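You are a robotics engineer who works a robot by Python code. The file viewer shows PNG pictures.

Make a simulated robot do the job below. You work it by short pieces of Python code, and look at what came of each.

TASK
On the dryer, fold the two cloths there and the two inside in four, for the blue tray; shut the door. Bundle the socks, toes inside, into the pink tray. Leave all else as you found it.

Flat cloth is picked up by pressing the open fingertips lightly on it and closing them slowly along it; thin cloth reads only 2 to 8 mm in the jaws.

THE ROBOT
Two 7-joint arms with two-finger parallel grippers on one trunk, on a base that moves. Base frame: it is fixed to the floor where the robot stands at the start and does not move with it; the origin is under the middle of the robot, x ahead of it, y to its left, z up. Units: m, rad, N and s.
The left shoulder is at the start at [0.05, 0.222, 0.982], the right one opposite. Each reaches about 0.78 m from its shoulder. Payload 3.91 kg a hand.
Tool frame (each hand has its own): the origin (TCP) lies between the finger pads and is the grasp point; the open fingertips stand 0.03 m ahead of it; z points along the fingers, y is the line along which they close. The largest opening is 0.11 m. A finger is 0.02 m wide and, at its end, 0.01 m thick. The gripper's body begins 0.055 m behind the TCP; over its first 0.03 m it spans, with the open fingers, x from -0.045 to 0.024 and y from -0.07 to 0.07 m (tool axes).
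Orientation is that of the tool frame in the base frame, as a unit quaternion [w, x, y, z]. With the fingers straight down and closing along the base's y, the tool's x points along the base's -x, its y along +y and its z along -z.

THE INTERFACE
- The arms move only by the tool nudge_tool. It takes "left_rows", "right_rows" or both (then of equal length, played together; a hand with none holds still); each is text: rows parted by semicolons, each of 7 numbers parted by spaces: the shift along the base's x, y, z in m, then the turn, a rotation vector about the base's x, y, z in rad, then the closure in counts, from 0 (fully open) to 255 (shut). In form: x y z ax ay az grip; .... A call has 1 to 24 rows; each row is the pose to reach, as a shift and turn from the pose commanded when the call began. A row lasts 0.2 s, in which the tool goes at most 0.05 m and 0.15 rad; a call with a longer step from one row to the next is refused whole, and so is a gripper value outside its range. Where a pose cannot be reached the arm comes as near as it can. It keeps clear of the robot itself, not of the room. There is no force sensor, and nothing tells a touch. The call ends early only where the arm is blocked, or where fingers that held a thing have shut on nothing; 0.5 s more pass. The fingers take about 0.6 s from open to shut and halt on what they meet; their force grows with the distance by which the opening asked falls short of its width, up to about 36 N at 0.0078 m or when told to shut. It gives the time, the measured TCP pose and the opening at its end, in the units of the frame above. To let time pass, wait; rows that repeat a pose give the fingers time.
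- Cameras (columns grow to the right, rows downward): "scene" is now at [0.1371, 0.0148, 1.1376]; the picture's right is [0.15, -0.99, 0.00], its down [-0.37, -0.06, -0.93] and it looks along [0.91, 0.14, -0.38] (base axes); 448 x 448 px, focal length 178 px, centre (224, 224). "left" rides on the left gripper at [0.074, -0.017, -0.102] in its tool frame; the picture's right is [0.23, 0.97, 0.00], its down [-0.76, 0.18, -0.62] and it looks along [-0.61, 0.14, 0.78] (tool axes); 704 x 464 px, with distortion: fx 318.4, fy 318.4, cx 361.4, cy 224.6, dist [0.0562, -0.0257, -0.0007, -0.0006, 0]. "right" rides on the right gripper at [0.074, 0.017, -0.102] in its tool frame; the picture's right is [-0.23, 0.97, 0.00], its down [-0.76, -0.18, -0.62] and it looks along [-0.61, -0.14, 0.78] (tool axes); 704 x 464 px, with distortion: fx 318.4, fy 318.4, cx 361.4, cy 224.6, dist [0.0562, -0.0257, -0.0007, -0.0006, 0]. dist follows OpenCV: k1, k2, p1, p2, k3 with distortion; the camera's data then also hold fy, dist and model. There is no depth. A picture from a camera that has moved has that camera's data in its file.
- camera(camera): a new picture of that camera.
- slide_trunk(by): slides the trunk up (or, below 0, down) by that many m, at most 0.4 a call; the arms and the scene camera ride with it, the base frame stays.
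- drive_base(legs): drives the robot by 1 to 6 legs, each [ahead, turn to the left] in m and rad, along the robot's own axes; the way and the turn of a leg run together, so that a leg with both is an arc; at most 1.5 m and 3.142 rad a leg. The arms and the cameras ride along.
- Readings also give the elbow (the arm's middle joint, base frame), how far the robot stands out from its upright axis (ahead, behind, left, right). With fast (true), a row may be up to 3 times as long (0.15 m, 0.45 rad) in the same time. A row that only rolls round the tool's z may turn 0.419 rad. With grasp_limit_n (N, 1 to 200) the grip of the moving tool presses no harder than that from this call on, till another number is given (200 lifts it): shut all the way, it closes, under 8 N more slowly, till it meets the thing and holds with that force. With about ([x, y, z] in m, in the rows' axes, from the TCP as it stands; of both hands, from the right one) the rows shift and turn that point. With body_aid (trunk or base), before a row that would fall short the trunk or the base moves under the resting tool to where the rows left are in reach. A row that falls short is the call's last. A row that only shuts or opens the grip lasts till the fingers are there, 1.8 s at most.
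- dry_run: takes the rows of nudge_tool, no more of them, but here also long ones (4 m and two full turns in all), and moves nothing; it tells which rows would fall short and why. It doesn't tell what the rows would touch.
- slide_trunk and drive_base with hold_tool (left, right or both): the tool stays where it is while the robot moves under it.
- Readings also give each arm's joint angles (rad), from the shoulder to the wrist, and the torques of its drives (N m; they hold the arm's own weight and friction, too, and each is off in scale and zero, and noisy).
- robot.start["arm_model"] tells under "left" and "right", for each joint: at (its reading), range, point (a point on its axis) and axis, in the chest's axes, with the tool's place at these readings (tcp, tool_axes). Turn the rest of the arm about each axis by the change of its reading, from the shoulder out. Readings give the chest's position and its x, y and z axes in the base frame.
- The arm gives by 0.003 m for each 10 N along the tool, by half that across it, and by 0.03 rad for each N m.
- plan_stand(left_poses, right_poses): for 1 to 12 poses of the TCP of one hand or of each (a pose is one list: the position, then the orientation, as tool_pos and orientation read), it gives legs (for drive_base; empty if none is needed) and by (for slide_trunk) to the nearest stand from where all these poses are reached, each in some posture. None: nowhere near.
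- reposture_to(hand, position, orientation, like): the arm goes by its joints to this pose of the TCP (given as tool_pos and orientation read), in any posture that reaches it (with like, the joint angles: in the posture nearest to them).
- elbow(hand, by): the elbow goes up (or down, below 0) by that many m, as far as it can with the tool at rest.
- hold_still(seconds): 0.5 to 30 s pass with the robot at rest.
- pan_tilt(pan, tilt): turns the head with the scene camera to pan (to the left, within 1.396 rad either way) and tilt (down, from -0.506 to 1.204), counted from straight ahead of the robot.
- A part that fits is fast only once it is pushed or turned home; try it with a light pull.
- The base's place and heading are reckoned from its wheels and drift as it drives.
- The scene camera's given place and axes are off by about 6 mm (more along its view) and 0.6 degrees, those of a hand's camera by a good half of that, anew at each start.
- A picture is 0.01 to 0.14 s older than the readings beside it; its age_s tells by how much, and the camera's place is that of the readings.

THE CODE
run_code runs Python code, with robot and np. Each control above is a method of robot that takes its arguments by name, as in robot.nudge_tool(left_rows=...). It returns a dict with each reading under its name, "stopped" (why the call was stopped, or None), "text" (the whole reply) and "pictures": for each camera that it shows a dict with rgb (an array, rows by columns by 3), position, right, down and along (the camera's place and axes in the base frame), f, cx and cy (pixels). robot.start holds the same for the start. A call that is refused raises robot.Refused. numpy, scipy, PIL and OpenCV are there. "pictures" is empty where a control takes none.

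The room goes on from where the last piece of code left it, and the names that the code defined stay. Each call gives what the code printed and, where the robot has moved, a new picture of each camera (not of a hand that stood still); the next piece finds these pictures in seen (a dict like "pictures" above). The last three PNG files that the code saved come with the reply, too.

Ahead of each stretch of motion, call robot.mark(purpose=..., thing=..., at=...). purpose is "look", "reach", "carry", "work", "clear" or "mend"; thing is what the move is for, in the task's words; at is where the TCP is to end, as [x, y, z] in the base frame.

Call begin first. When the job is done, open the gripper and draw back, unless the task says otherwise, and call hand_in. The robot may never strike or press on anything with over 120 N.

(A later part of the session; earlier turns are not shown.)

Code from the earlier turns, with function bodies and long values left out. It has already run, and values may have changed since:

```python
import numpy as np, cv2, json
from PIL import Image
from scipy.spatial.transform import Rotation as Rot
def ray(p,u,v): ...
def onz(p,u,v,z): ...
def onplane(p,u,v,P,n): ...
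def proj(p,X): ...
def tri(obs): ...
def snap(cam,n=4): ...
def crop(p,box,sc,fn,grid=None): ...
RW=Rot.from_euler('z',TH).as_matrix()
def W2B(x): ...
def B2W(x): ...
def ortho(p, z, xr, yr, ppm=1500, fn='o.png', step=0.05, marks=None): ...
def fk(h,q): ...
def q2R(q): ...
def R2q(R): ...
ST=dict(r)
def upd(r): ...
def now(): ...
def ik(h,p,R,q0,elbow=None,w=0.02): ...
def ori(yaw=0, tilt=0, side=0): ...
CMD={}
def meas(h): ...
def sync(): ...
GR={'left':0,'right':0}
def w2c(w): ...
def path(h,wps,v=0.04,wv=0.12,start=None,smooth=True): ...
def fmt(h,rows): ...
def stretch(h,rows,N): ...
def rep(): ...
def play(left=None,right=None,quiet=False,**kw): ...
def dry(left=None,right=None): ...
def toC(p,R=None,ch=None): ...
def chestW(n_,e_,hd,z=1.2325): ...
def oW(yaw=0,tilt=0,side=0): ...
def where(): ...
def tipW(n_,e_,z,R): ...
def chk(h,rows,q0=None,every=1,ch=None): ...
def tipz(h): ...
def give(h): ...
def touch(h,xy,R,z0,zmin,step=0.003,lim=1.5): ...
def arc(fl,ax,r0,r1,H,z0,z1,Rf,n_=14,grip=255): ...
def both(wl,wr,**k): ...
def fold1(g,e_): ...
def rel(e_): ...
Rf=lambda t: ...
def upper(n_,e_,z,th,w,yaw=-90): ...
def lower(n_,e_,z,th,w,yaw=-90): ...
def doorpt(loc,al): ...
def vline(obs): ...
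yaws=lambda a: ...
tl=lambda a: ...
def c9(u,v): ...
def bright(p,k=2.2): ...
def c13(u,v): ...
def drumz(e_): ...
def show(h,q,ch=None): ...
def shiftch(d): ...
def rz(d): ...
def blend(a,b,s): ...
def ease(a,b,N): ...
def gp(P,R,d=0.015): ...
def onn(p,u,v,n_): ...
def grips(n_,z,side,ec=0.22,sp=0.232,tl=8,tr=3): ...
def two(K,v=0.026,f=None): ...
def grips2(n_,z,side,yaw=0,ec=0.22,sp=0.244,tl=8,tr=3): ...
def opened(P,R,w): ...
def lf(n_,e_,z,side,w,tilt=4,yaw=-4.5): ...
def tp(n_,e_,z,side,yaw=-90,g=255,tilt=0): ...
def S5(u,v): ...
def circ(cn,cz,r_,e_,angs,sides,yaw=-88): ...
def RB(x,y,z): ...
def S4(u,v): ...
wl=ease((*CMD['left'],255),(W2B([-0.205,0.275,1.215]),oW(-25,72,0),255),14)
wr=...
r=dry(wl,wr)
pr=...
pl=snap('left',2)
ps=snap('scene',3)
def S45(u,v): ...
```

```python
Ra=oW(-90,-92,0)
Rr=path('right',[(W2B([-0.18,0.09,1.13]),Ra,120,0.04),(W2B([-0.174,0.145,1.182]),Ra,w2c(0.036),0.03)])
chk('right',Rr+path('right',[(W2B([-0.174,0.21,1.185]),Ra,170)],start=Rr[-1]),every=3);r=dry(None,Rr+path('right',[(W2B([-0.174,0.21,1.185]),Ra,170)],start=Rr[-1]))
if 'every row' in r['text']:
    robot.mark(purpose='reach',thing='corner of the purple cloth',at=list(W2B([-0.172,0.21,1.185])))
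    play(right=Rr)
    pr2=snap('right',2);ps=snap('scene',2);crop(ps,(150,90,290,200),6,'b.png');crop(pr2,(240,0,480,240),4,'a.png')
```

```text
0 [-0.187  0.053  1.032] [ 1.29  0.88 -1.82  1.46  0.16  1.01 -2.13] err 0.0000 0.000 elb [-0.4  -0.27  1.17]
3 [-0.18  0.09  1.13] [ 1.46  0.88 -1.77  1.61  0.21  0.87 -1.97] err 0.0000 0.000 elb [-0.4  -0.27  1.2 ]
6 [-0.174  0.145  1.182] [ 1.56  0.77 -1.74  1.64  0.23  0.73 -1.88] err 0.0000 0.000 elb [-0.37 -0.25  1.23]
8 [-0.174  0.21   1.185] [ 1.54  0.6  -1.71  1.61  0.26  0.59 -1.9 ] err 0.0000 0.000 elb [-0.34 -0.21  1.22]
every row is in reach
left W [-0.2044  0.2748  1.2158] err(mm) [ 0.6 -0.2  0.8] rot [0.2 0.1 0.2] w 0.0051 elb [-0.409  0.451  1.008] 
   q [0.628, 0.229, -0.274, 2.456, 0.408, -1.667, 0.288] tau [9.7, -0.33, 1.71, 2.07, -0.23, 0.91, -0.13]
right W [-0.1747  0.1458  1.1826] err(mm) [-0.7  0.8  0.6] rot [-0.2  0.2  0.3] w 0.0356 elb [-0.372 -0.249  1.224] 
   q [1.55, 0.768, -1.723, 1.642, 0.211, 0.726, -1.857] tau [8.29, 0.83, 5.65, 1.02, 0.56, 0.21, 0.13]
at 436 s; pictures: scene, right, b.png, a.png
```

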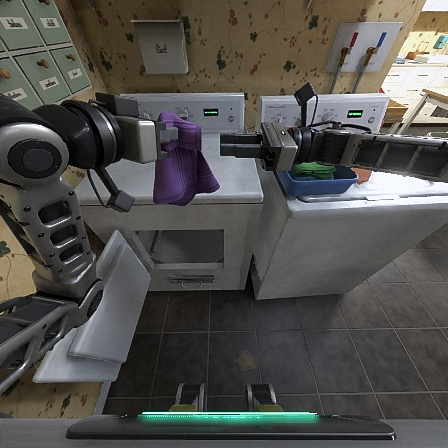

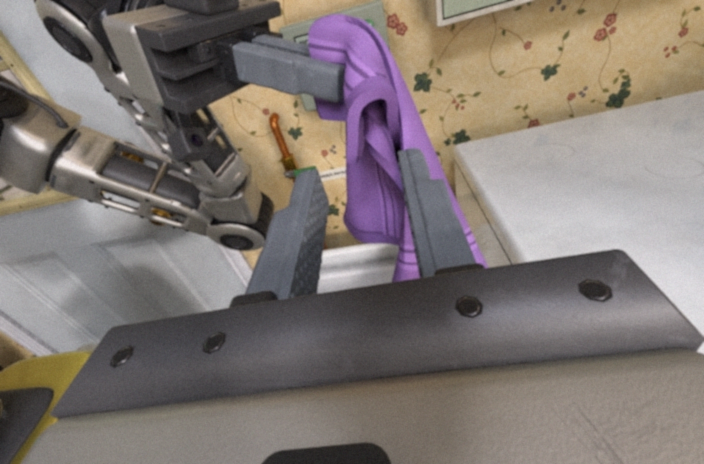

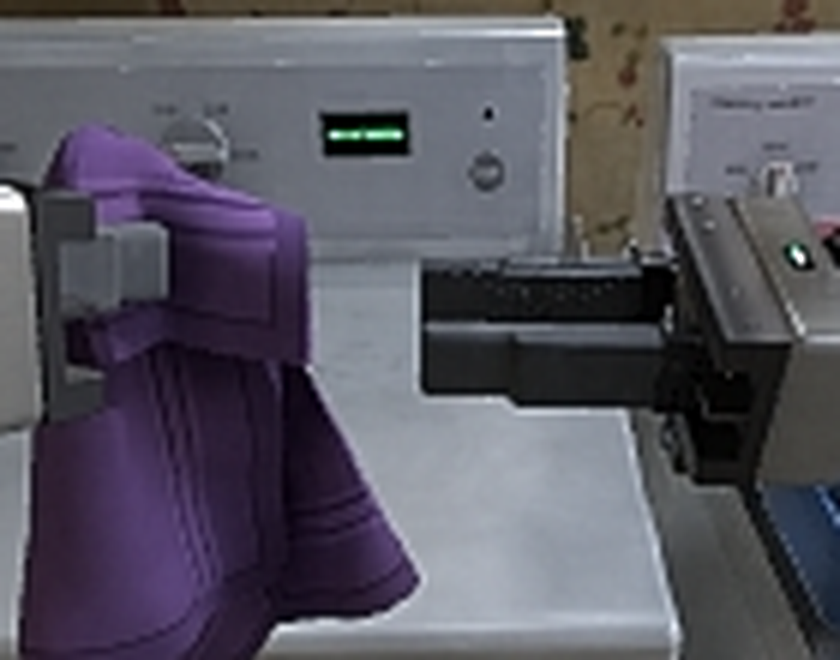

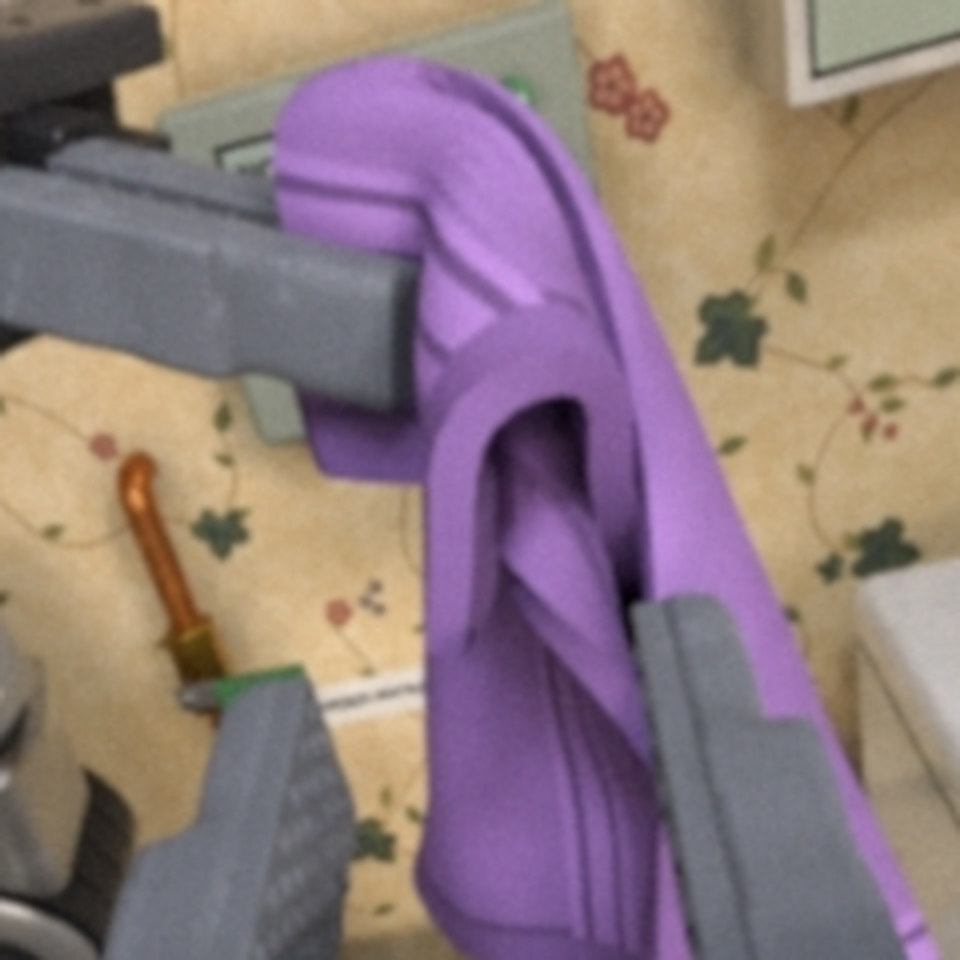

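```python
def one(p,u,v,e_):
    o,d=ray(p,u,v);o=B2W(o);d=d@RW;return o+d*(e_-o[1])/d[1]
for nm,(u,v) in dict(tipfront=(432,655),tipback=(468,650),flapback=(482,480),archtop=(550,400),backin=(590,460),backlow=(620,600),inner=(505,555),inner2=(640,740)).items():
    print(nm,[one(pr2,240+u/4,v/4,e_).round(3) for e_ in (0.21,0.228)])
```

```text
tipfront [array([-0.185,  0.21 ,  1.175]), array([-0.188,  0.228,  1.167])]
tipback [array([-0.18 ,  0.21 ,  1.175]), array([-0.182,  0.228,  1.166])]
flapback [array([-0.172,  0.21 ,  1.198]), array([-0.174,  0.228,  1.192])]
archtop [array([-0.161,  0.21 ,  1.206]), array([-0.162,  0.228,  1.201])]
backin [array([-0.158,  0.21 ,  1.197]), array([-0.158,  0.228,  1.191])]
backlow [array([-0.157,  0.21 ,  1.177]), array([-0.157,  0.228,  1.169])]
inner [array([-0.171,  0.21 ,  1.187]), array([-0.173,  0.228,  1.18 ])]
inner2 [array([-0.158,  0.21 ,  1.155]), array([-0.158,  0.228,  1.144])]
at 436 s; pictures: none, as the robot has not moved
```

```python
G=W2B([-0.1835,0.209,1.182]);G2=W2B([-0.180,0.209,1.182])
Rr=path('right',[(W2B([-0.1835,0.17,1.182]),Ra,w2c(0.026),0.02,2),(G,Ra,w2c(0.026),0.012),(G2,Ra,255,0.03,3),(G2,Ra,255)])
play(right=Rr)
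pr2=snap('right',2);pl=snap('left',2);crop(pl,(200,0,470,230),3.5,'b.png');crop(pr2,(240,0,480,260),3.5,'a.png')
```

```text
left W [-0.204   0.2751  1.2161] err(mm) [1.  0.1 1.1] rot [0.2 0.1 0.2] w 0.0051 elb [-0.41   0.451  1.009] 
   q [0.62, 0.23, -0.274, 2.456, 0.407, -1.658, 0.286] tau [9.19, -0.51, 1.7, 2.18, -0.32, 0.87, -0.11]
right W [-0.1802  0.2093  1.1823] err(mm) [-0.2  0.3  0.3] rot [-0.1  0.   0.3] w 0.003 elb [-0.346 -0.212  1.22 ] 
   q [1.524, 0.616, -1.696, 1.635, 0.244, 0.585, -1.897] tau [8.79, 0.96, 5.68, 1.21, 0.43, 0.17, 0.11]
at 439 s; pictures: scene, right, b.png, a.png
```

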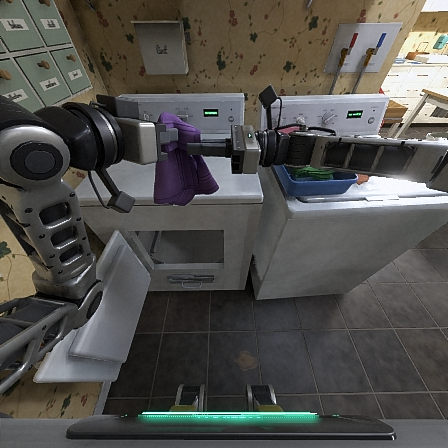

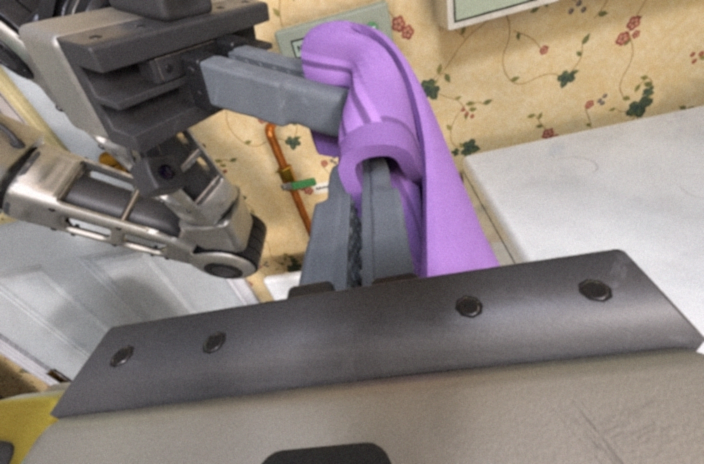

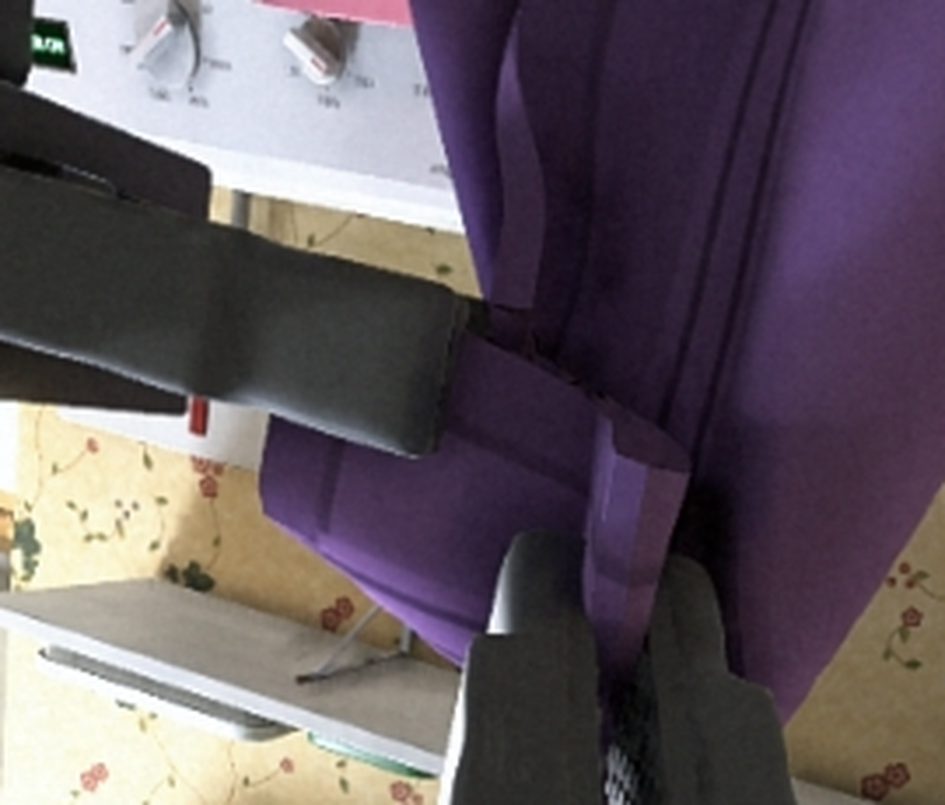

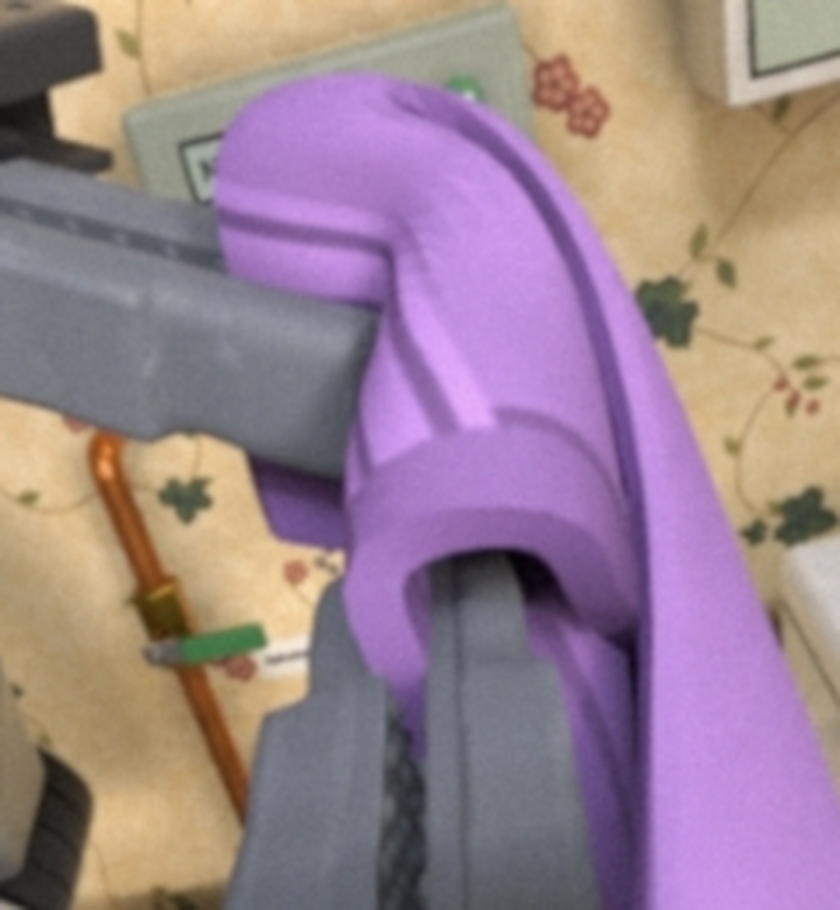

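```python
Pl,Rl=CMD['left'];Pr,Rr_=CMD['right']
wl=[(Pl+Rl[:,1]*0.008,Rl,w2c(0.024),0.03,2),(Pl+Rl[:,1]*0.03-0.028*Rl[:,2]+np.array([0,0,-0.012]),Rl,w2c(0.03),0.015)]
L=path('left',wl);Rr=[(Pr,Rr_,255)]*2+ease((Pr,Rr_,255),(W2B([-0.165,0.20,1.184]),Rr_,255),len(L)-2)
L2=ease(L[-1],(W2B([-0.265,0.33,1.02]),oW(-40,72,0),70),16)
R2_=ease(Rr[-1],(W2B([-0.15,0.17,1.20]),oW(-90,-8,0),255),16)
print(max(Rot.from_matrix(R2_[i+1][1]@R2_[i][1].T).magnitude() for i in range(15)))
chk('left',L+L2,every=4);chk('right',Rr+R2_,every=5);r=dry(L+L2,Rr+R2_)
if 'every row' in r['text']:
    robot.mark(purpose='clear',thing='purple cloth',at=list(L[-1][0]))
    play(L,Rr,quiet=True);print(ST['right_width'])
    robot.mark(purpose='reach',thing='second corner of the purple cloth',at=list(W2B([-0.22,0.22,0.98])))
    play(L2,R2_)
    ps=snap('scene',1);crop(ps,(130,100,330,300),4.5,'b.png')
```

```text
0.1430086752342117
0 [-0.203  0.279  1.215] [ 0.61  0.24 -0.26  2.46  0.42 -1.64  0.27] err 0.0000 0.000 elb [-0.41  0.45  1.01]
4 [-0.216  0.313  1.212] [ 0.55  0.36 -0.13  2.5   0.58 -1.61  0.28] err 0.0027 0.008 elb [-0.43  0.49  1.01]
5 [-0.217  0.314  1.21 ] [ 0.55  0.43 -0.16  2.5   0.61 -1.57  0.33] err 0.0031 0.009 elb [-0.43  0.51  1.01]
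6 [-0.218  0.314  1.204] [ 0.54  0.52 -0.19  2.5   0.64 -1.49  0.39] err 0.0043 0.012 elb [-0.44  0.53  1.02]
7 [-0.221  0.315  1.196] [ 0.53  0.66 -0.24  2.5   0.67 -1.37  0.47] err 0.0060 0.017 elb [-0.46  0.57  1.04]
8 [-0.224  0.316  1.184] [ 0.52  0.83 -0.32  2.5   0.69 -1.2   0.57] err 0.0078 0.022 elb [-0.48  0.6   1.07]
9 [-0.227  0.317  1.169] [ 0.57  1.05 -0.49  2.5   0.65 -0.99  0.73] err 0.0091 0.027 elb [-0.49  0.64  1.11]
10 [-0.231  0.319  1.152] [ 0.71  1.22 -0.76  2.5   0.54 -0.8   0.91] err 0.0095 0.028 elb [-0.51  0.66  1.16]
11 [-0.236  0.32   1.135] [ 0.86  1.31 -1.02  2.5   0.38 -0.68  1.06] err 0.0087 0.026 elb [-0.52  0.67  1.18]
12 [-0.241  0.322  1.116] [ 0.94  1.35 -1.2   2.5   0.22 -0.6   1.18] err 0.0064 0.020 elb [-0.52  0.68  1.19]
13 [-0.245  0.323  1.097] [ 0.93  1.37 -1.28  2.5   0.07 -0.56  1.27] err 0.0029 0.009 elb [-0.53  0.68  1.19]
16 [-0.258  0.328  1.048] [ 0.73  1.39 -1.3   2.44 -0.28 -0.43  1.45] err 0.0000 0.000 elb [-0.54  0.68  1.18]
20 [-0.265  0.33   1.02 ] [ 0.61  1.38 -1.27  2.39 -0.52 -0.36  1.6 ] err 0.0000 0.000 elb [-0.55  0.68  1.18]
0 [-0.18   0.209  1.182] [ 1.52  0.62 -1.69  1.64  0.25  0.58 -1.9 ] err 0.0000 0.000 elb [-0.35 -0.21  1.22]
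5 [-0.165  0.2    1.184] [ 1.55  0.61 -1.72  1.57  0.23  0.64 -1.87] err 0.0000 0.000 elb [-0.34 -0.21  1.23]
10 [-0.16   0.191  1.189] [ 1.99  0.52 -2.08  1.56  0.05  0.66 -1.47] err 0.0000 0.000 elb [-0.35 -0.19  1.33]
15 [-0.153  0.177  1.196] [ 2.36  0.11 -2.42  1.32 -0.16  1.01 -1.07] err 0.0000 0.000 elb [-0.38 -0.08  1.43]
20 [-0.15  0.17  1.2 ] [ 2.39 -0.09 -2.51  1.14 -0.25  1.25 -0.98] err 0.0000 0.000 elb [-0.38 -0.02  1.44]
left hand would fall short: row 8, 9, 10, 11, 12, 13, 14, 15 (row 8: joint 4 at its end (1 is at the shoulder); short by 0.01 m and 0.017 rad; another posture of the arm reaches the last pose; with body_aid the robot looks for a place from which the rows are in reach)
at 439 s; pictures: scene
```

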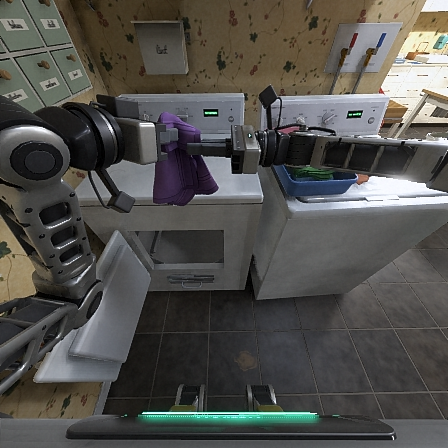

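```python
wl=[(Pl+Rl[:,1]*0.008,Rl,w2c(0.024),0.03,2),(W2B([-0.202,0.315,1.205]),Rl,w2c(0.03),0.012)]
L=path('left',wl);Rr=[(Pr,Rr_,255)]*2+ease((Pr,Rr_,255),(W2B([-0.145,0.195,1.184]),Rr_,255),len(L)-2)
L2=ease(L[-1],(W2B([-0.225,0.34,1.01]),oW(-40,72,0),70),16)
R2_=ease(Rr[-1],(W2B([-0.15,0.15,1.20]),oW(-90,-10,0),255),16)
chk('left',L+L2,every=4);chk('right',Rr+R2_,every=5);r=dry(L+L2,Rr+R2_)
if 'every row' in r['text']:
    robot.mark(purpose='clear',thing='purple cloth',at=list(L[-1][0]))
    play(L,Rr,quiet=True);print(ST['right_width'])
    robot.mark(purpose='reach',thing='second corner of the purple cloth',at=list(W2B([-0.22,0.22,0.98])))
    play(L2,R2_)
    ps=snap('scene',1);crop(ps,(130,100,330,300),4.5,'b.png')
```

```text
0 [-0.203  0.279  1.215] [ 0.61  0.24 -0.26  2.46  0.42 -1.64  0.27] err 0.0000 0.000 elb [-0.41  0.45  1.01]
4 [-0.202  0.315  1.205] [ 0.52  0.31 -0.11  2.47  0.55 -1.58  0.2 ] err 0.0000 0.000 elb [-0.44  0.48  1.  ]
8 [-0.205  0.319  1.176] [ 0.38  0.33 -0.07  2.47  0.59 -1.47  0.13] err 0.0000 0.000 elb [-0.47  0.48  0.98]
12 [-0.214  0.328  1.107] [ 0.08  0.37  0.01  2.43  0.73 -1.18 -0.1 ] err 0.0000 0.000 elb [-0.55  0.5   0.96]
16 [-0.222  0.336  1.039] [-0.13  0.42  0.05  2.3   0.94 -0.93 -0.39] err 0.0000 0.000 elb [-0.61  0.51  0.96]
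20 [-0.225  0.34   1.01 ] [-0.19  0.44  0.04  2.23  1.05 -0.85 -0.53] err 0.0000 0.000 elb [-0.63  0.52  0.97]
0 [-0.18   0.209  1.182] [ 1.52  0.62 -1.69  1.64  0.25  0.58 -1.9 ] err 0.0000 0.000 elb [-0.35 -0.21  1.22]
5 [-0.145  0.195  1.184] [ 1.55  0.58 -1.72  1.47  0.23  0.71 -1.85] err 0.0000 0.000 elb [-0.34 -0.2   1.23]
10 [-0.147  0.181  1.189] [ 1.96  0.52 -2.06  1.49  0.03  0.71 -1.48] err 0.0000 0.000 elb [-0.35 -0.19  1.33]
15 [-0.149  0.16   1.196] [ 2.34  0.18 -2.4   1.34 -0.19  1.01 -1.08] err 0.0000 0.000 elb [-0.38 -0.1   1.43]
20 [-0.15  0.15  1.2 ] [ 2.4  -0.01 -2.49  1.21 -0.28  1.22 -0.99] err 0.0000 0.000 elb [-0.38 -0.04  1.44]
every row is in reach
0.003
left W [-0.2241  0.3394  1.0111] err(mm) [ 0.9 -0.6  1.1] rot [-0.1 -0.2  0.3] w 0.078 elb [-0.625  0.522  0.966] 
   q [-0.187, 0.456, 0.033, 2.243, 1.033, -0.838, -0.506] tau [3.95, 2.48, 2.12, 5.04, 0.14, 0.71, -0.04]
right W [-0.1502  0.1502  1.2005] err(mm) [-0.2  0.2  0.5] rot [ 0. -0. -0.] w 0.003 elb [-0.361 -0.079  1.41 ] 
   q [2.253, 0.131, -2.178, 1.208, -0.635, 1.318, -0.798] tau [9.14, 1.89, 3.43, -5.73, 0.13, -0.17, 0.16]
at 445 s; pictures: scene, right, left, b.png
```

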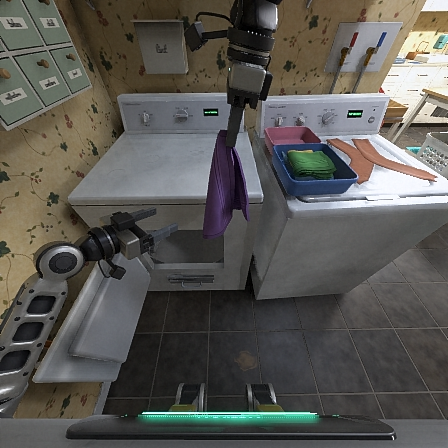

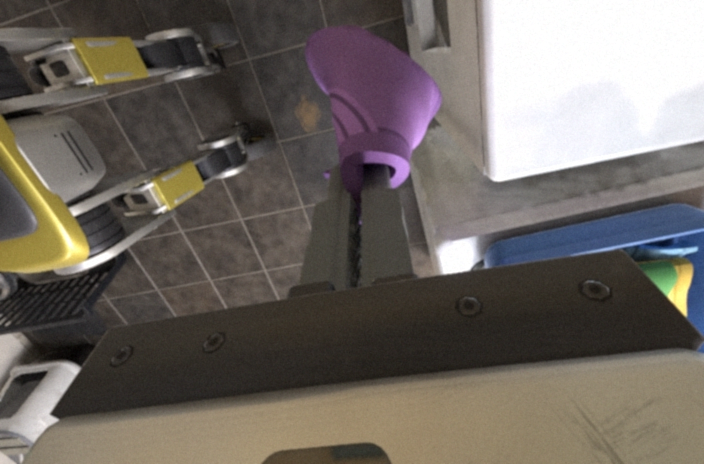

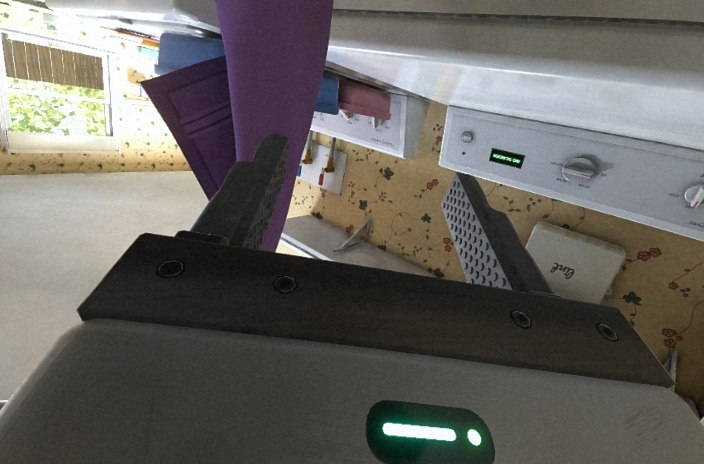

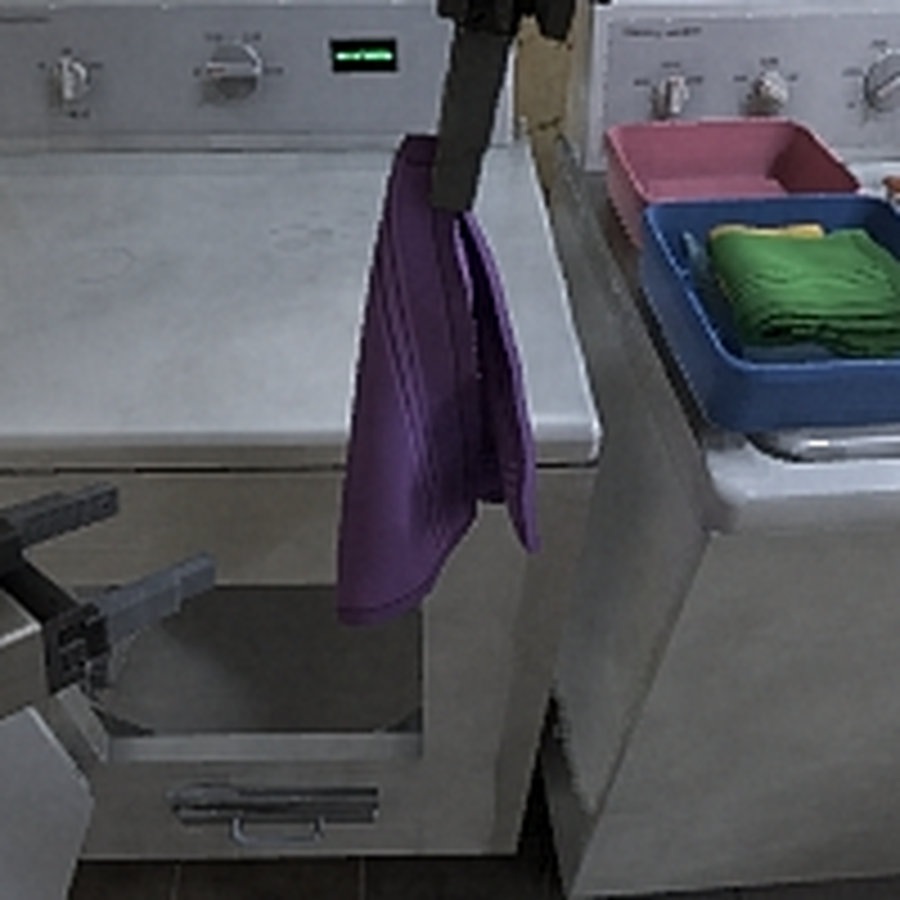

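```python
Pr,Rr_=CMD['right']
R2_=ease((Pr,Rr_,255),(W2B([-0.165,0.15,1.21]),oW(10,68,0),255),24)
for P,R,g in R2_[::4]: print((R.T@np.array([0,0,-1.])).round(2))
print(max(Rot.from_matrix(R2_[i+1][1]@R2_[i][1].T).magnitude() for i in range(23)))
chk('right',R2_,every=4);r=dry(None,R2_)
```

```text
[-0.17 -0.    0.99]
[-0.06 -0.11  0.99]
[ 0.2  -0.27  0.94]
[ 0.54 -0.32  0.78]
[ 0.81 -0.2   0.56]
[ 0.91 -0.04  0.41]
0.13675605971784402
0 [-0.15  0.15  1.2 ] [ 2.25  0.13 -2.18  1.21 -0.64  1.32 -0.8 ] err 0.0000 0.000 elb [-0.36 -0.08  1.41]
4 [-0.152  0.15   1.201] [ 2.3   0.11 -2.19  1.28 -0.74  1.28 -0.88] err 0.0000 0.000 elb [-0.37 -0.07  1.42]
8 [-0.155  0.15   1.203] [ 2.41  0.07 -2.22  1.46 -0.96  1.15 -0.99] err 0.0000 0.000 elb [-0.39 -0.06  1.45]
12 [-0.158  0.15   1.206] [ 2.56  0.03 -2.28  1.73 -1.31  0.95 -1.02] err 0.0000 0.000 elb [-0.42 -0.05  1.47]
16 [-0.162  0.15   1.208] [ 2.66 -0.   -2.36  1.98 -1.82  0.8  -0.88] err 0.0000 0.000 elb [-0.45 -0.04  1.49]
20 [-0.164  0.15   1.21 ] [ 2.65  0.03 -2.4   2.11 -2.26  0.83 -0.77] err 0.0000 0.000 elb [-0.45 -0.05  1.49]
23 [-0.165  0.15   1.21 ] [ 2.64  0.04 -2.41  2.14 -2.37  0.85 -0.76] err 0.0000 0.000 elb [-0.44 -0.05  1.49]
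every row is in reach
at 448 s; pictures: scene
```

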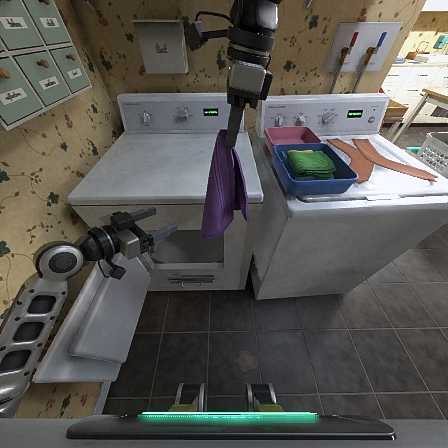

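```python
N=22;R2_=[]
for i in range(1,N+1):
    s=0.7*(0.5-0.5*np.cos(np.pi*i/N))+0.3*i/N
    R2_.append((Pr+(W2B([-0.16,0.13,1.215])-Pr)*s,oW(-90+108*s,-10+78*s,0),255))
print(max(Rot.from_matrix(R2_[i+1][1]@R2_[i][1].T).magnitude() for i in range(N-1)))
chk('right',R2_,every=4);r=dry(None,R2_)
if 'every row' in r['text']:
    robot.mark(purpose='work',thing='purple cloth: turn its free corner to the left hand',at=list(R2_[-1][0]))
    play(right=R2_)
    pl=snap('left',1);ps=snap('scene',1);pr=snap('right',1);crop(ps,(130,100,330,300),4.5,'b.png');Image.fromarray(bright(pl,1.5)['rgb']).save('a.png')
```

```text
0.14749298501316194
0 [-0.15  0.15  1.2 ] [ 2.25  0.12 -2.18  1.19 -0.64  1.34 -0.83] err 0.0000 0.000 elb [-0.36 -0.07  1.41]
4 [-0.152  0.147  1.202] [ 2.25  0.02 -2.18  1.12 -0.73  1.47 -1.04] err 0.0000 0.000 elb [-0.36 -0.05  1.41]
8 [-0.154  0.143  1.206] [ 2.34 -0.04 -2.2   1.26 -0.95  1.44 -1.3 ] err 0.0000 0.000 elb [-0.38 -0.03  1.43]
12 [-0.156  0.137  1.209] [ 2.5   0.02 -2.23  1.65 -1.31  1.16 -1.38] err 0.0000 0.000 elb [-0.41 -0.05  1.46]
16 [-0.158  0.133  1.213] [ 2.58  0.14 -2.3   2.01 -1.9   0.89 -1.19] err 0.0000 0.000 elb [-0.43 -0.08  1.48]
20 [-0.16   0.13   1.215] [ 2.51  0.32 -2.32  2.17 -2.45  0.85 -1.04] err 0.0000 0.000 elb [-0.42 -0.14  1.46]
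21 [-0.16   0.13   1.215] [ 2.5   0.35 -2.32  2.18 -2.52  0.85 -1.03] err 0.0000 0.000 elb [-0.42 -0.14  1.45]
every row is in reach
left W [-0.2242  0.3396  1.0109] err(mm) [ 0.8 -0.4  0.9] rot [-0.3 -0.1  0.3] w 0.078 elb [-0.625  0.519  0.965] 
   q [-0.187, 0.449, 0.037, 2.241, 1.033, -0.845, -0.51] tau [4.36, 3.07, 2.22, 4.92, 0.21, 0.65, -0.07]
right W [-0.1596  0.1304  1.216 ] err(mm) [0.4 0.4 1. ] rot [-0.1  0.1 -0.2] w 0.0027 elb [-0.403 -0.164  1.429] 
   q [2.402, 0.424, -2.22, 2.178, -2.489, 0.915, -1.166] tau [7.29, 0.44, 3.89, -4.47, -0.6, 0.22, 0.07]
at 457 s; pictures: scene, right, b.png, a.png
```

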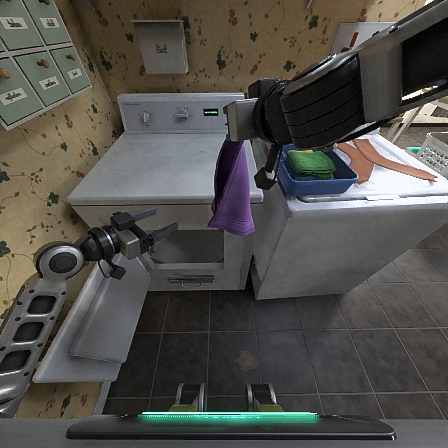

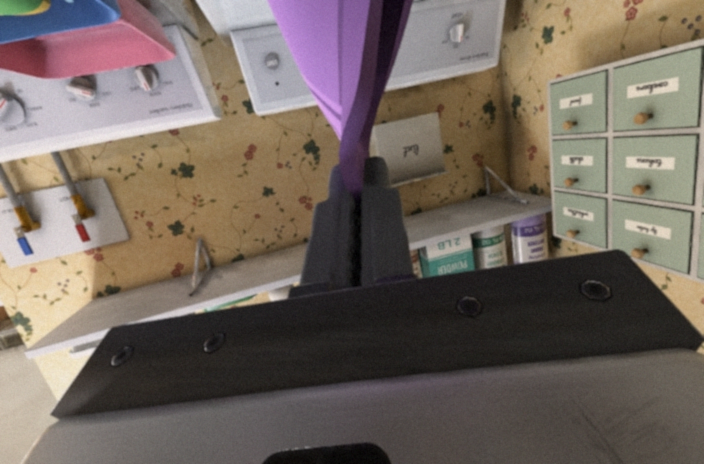

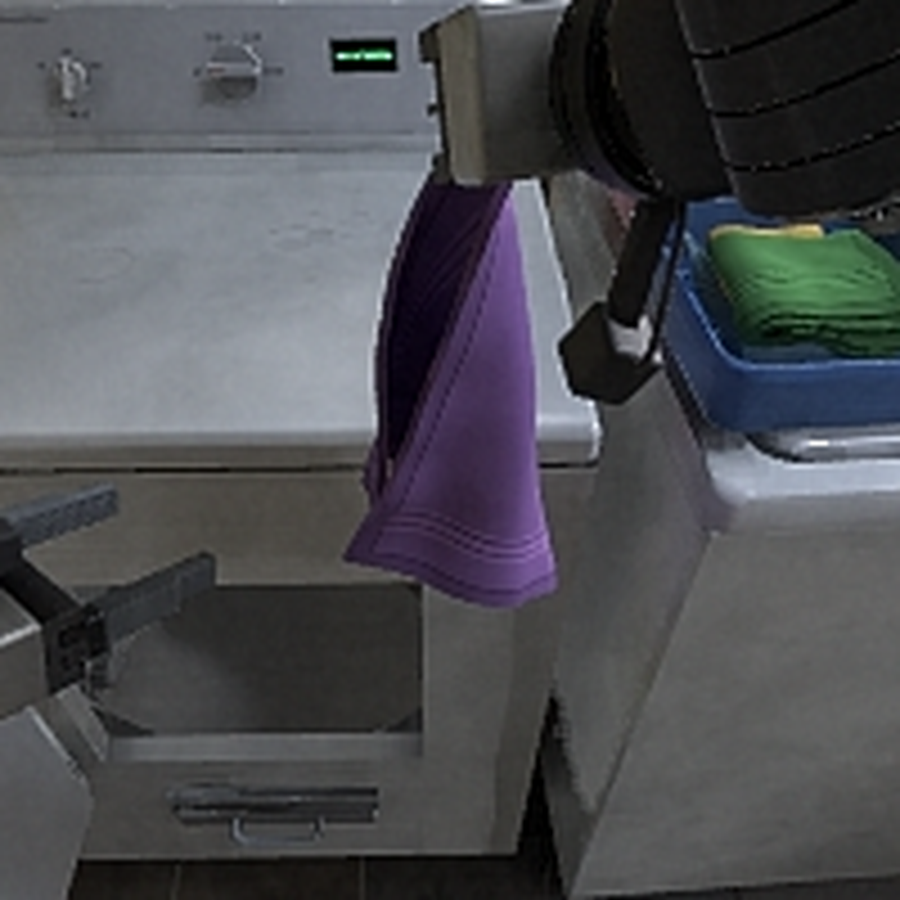

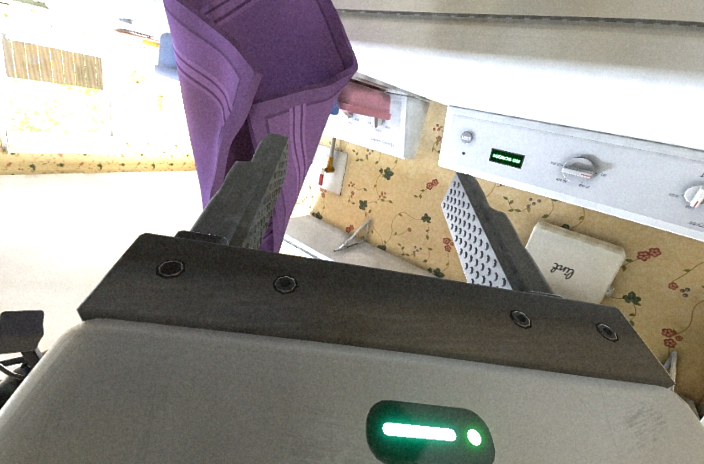

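```python
pl=snap('left',1);ps=snap('scene',1)
def S45(u,v): return (ps,130+u/4.5,100+v/4.5)
crop(ps,(195,190,265,250),14,'b.png');crop(bright(pl,1.4),(150,0,370,180),4.5,'a.png')
for nm,o in [('D',[S45(343,557),(pl,262,75)]),('hemcorner',[S45(376,549),(pl,243,76)]),('stripe',[S45(405,520),(pl,226,108)])]:
    X,e_=tri(o);print(nm,B2W(X).round(3),np.round(e_,4))
```

```text
D [-0.186  0.218  0.965] [0.0048 0.0048]
hemcorner [-0.183  0.197  0.969] [0.0041 0.0041]
stripe [-0.182  0.178  0.993] [0.0038 0.0038]
at 457 s; pictures: b.png, a.png
```

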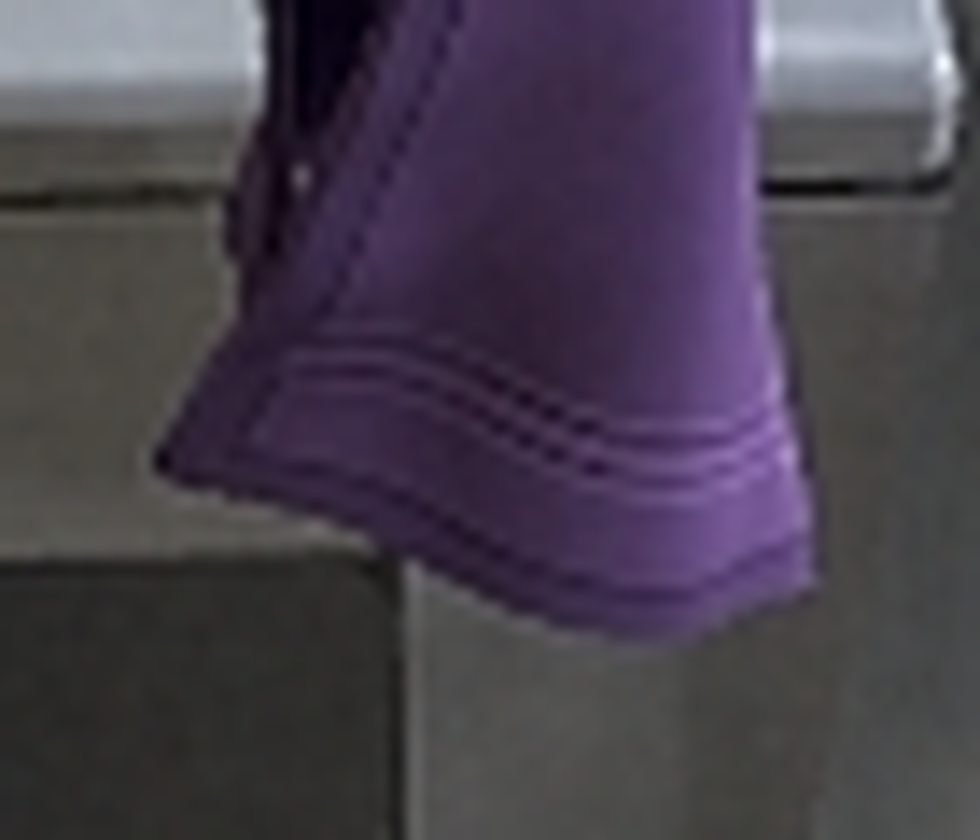

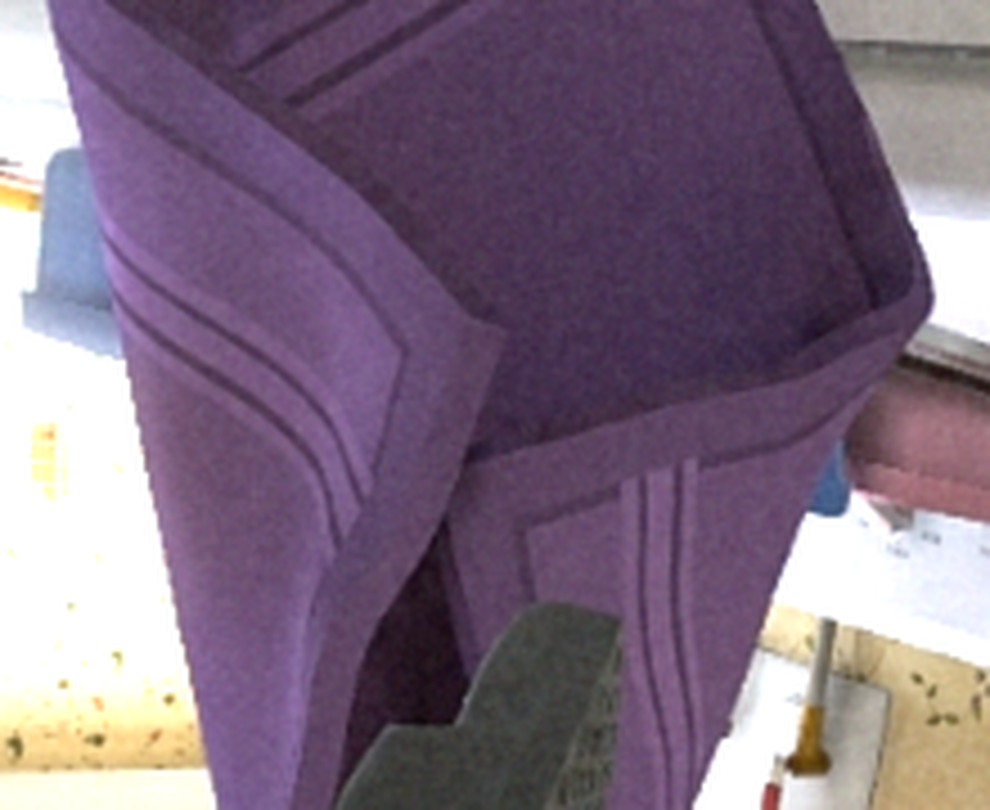

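```python
Rl1=oW(-80,76,0);Dc=np.array([-0.186,0.218,0.968])
wl=ease((*CMD['left'],GR['left']),(W2B(Dc+[0,0,0.005])-0.06*Rl1[:,2],Rl1,w2c(0.04)),8)
chk('left',wl,every=4);r=dry(wl,None)
if 'every row' in r['text']:
    robot.mark(purpose='reach',thing='second corner of the purple cloth',at=list(W2B(Dc)))
    play(wl,None)
    pl2=snap('left',1);ps=snap('scene',1);crop(ps,(180,190,265,250),12,'b.png');crop(bright(pl2,1.4),(250,0,510,260),3.8,'a.png')
```

```text
0 [-0.224  0.338  1.009] [-0.18  0.47  0.03  2.22  1.08 -0.85 -0.55] err 0.0000 0.000 elb [-0.62  0.52  0.97]
4 [-0.205  0.295  0.994] [ 0.11  0.48 -0.11  1.87  1.58 -1.09 -1.03] err 0.0000 0.000 elb [-0.55  0.52  0.97]
7 [-0.196  0.275  0.988] [ 0.26  0.43 -0.19  1.67  1.69 -1.27 -1.2 ] err 0.0000 0.000 elb [-0.51  0.51  0.97]
every row is in reach
left W [-0.1956  0.2749  0.9884] err(mm) [ 0.5 -0.5  0.9] rot [-0.  -0.2  0.2] w 0.0413 elb [-0.505  0.519  0.979] 
   q [0.271, 0.469, -0.225, 1.672, 1.73, -1.227, -1.203] tau [8.91, 2.08, 2.37, 4.26, 0.62, 0.27, -0.08]
right W [-0.1595  0.1303  1.216 ] err(mm) [0.5 0.3 1. ] rot [-0.2  0.1 -0.1] w 0.0027 elb [-0.403 -0.164  1.429] 
   q [2.402, 0.422, -2.22, 2.178, -2.489, 0.915, -1.166] tau [6.85, 1.19, 3.93, -4.27, -0.72, 0.27, 0.1]
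at 460 s; pictures: scene, left, b.png, a.png
```

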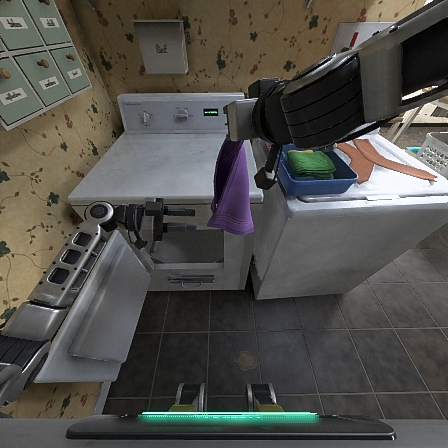

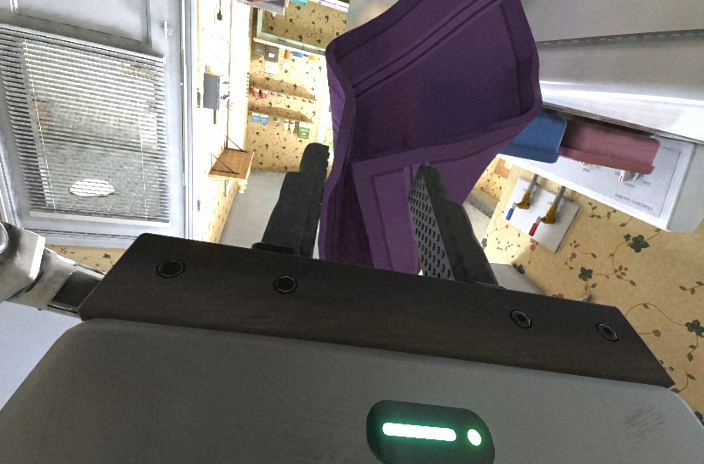

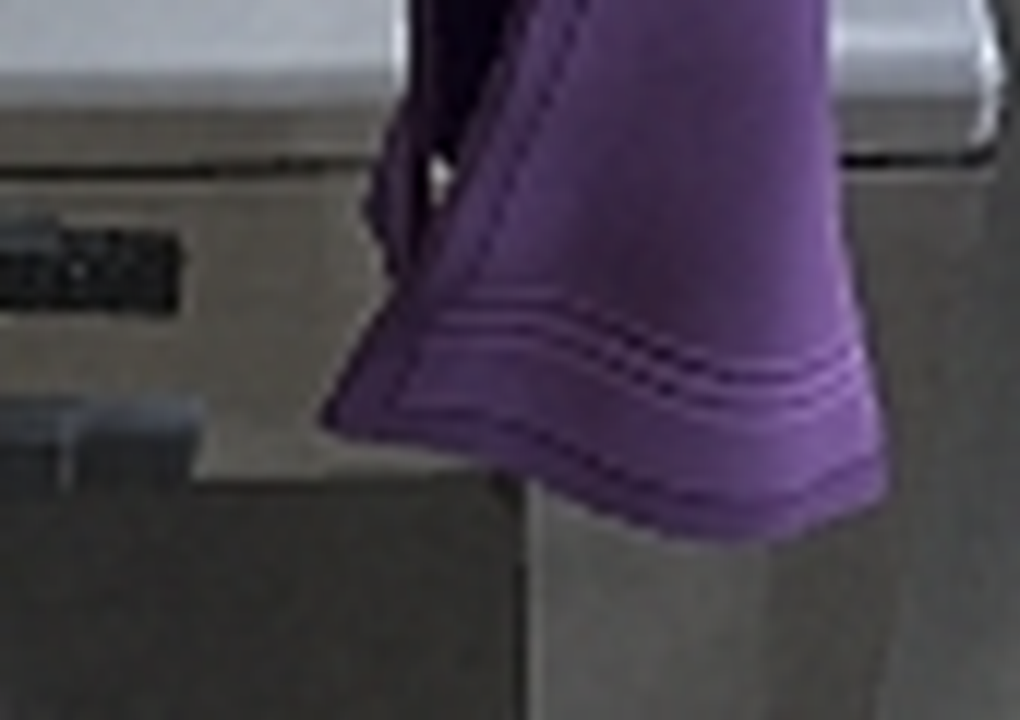

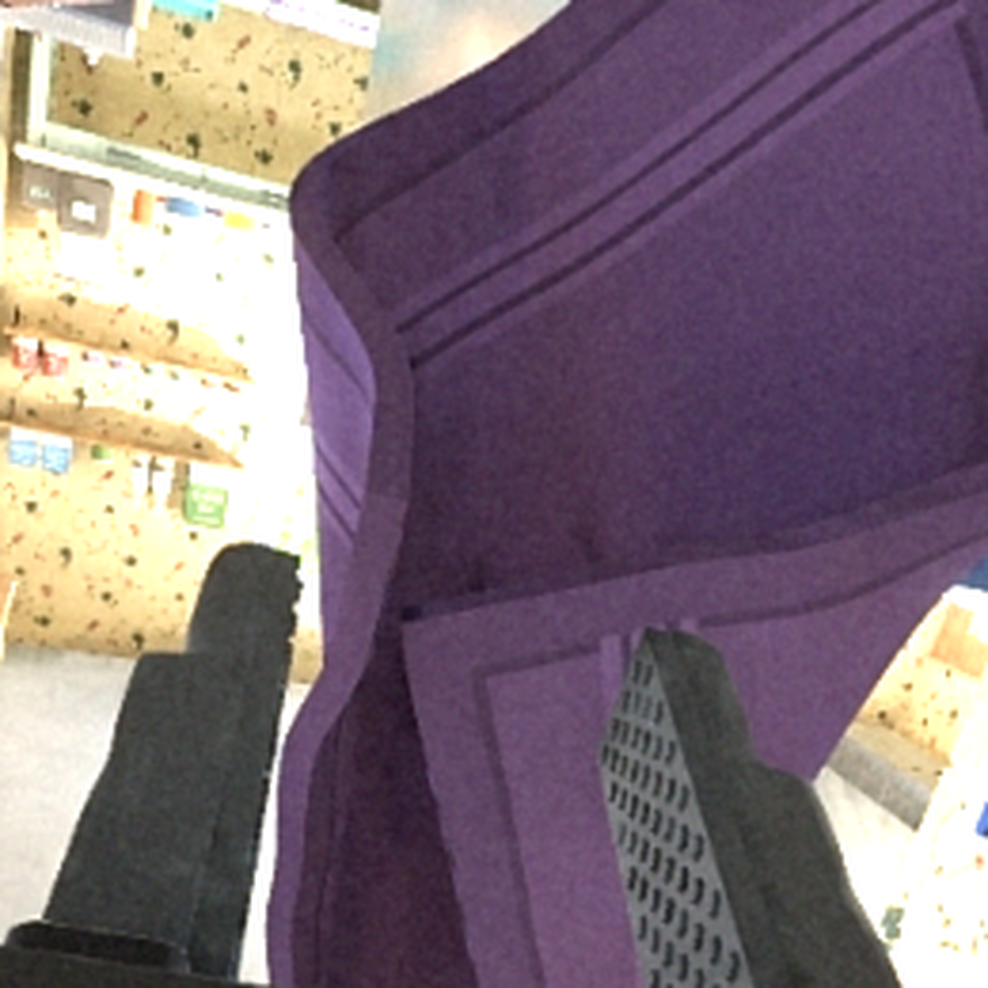

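```python
XD,e_=tri([(pl,150+490/4.5,326/4.5),(pl2,250+388/3.8,495/3.8),(ps,180+322/12,190+422/12)]);print('D',B2W(XD),e_)
XD2,e_=tri([(pl,150+490/4.5,326/4.5),(pl2,250+388/3.8,495/3.8)]);print('D',B2W(XD2),e_)
XB,e_=tri([(pl,150+528/4.5,528/4.5),(pl2,250+483/3.8,675/3.8)]);print('B hem corner',B2W(XB),e_)
XH,e_=tri([(pl,150+405/4.5,347/4.5),(ps,180+395/12,190+412/12)]);print('D hem corner',B2W(XH),e_)
```

```text
D [-0.1905  0.2173  0.9645] [0.006268572303509668, 0.0016228512373183963, 0.005777391820467698]
D [-0.1944  0.2308  0.9654] [0.0018865175073048042, 0.001886517507305047]
B hem corner [-0.1687  0.2109  0.9922] [0.0016366861225788716, 0.0016366861225785964]
D hem corner [-0.1896  0.1994  0.9684] [0.006263880886075154, 0.006263880886075128]
at 460 s; pictures: none, as the robot has not moved
```

```python
print(one(pl2,250+388/3.8,495/3.8,0.216),one(pl2,250+390/3.8,360/3.8,0.18),one(pl2,250+310/3.8,720/3.8,0.185))
Dc=one(pl2,250+388/3.8,495/3.8,0.216)
tip=W2B([Dc[0]+0.001,0.186,Dc[2]+0.001]);G=tip-0.03*Rl1[:,2]
L=path('left',[(G,Rl1,w2c(0.032),0.018),(G,Rl1,255,0.03,4),(G,Rl1,255)])
play(L,None)
pl2=snap('left',1);ps=snap('scene',1);crop(ps,(180,190,265,250),12,'b.png');crop(bright(pl2,1.4),(250,0,510,260),3.8,'a.png')
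```

```text
[-0.1915  0.216   0.9657] [-0.1868  0.18    0.9503] [-0.1898  0.185   1.0107]
left W [-0.1946  0.2147  0.975 ] err(mm) [0.9 0.1 1. ] rot [-0.1 -0.1  0.1] w 0.003 elb [-0.495  0.489  0.968] 
   q [0.295, 0.361, -0.333, 1.66, 1.611, -1.133, -1.169] tau [9.19, 0.54, 3.09, 5.08, 0.64, 0.25, -0.16]
right W [-0.1595  0.1299  1.2159] err(mm) [ 0.5 -0.1  0.9] rot [-0.2  0.1 -0.1] w 0.0027 elb [-0.403 -0.164  1.428] 
   q [2.402, 0.424, -2.222, 2.18, -2.489, 0.915, -1.166] tau [7.0, 0.5, 3.95, -4.28, -0.68, 0.29, 0.11]
at 463 s; pictures: scene, left, b.png, a.png
```

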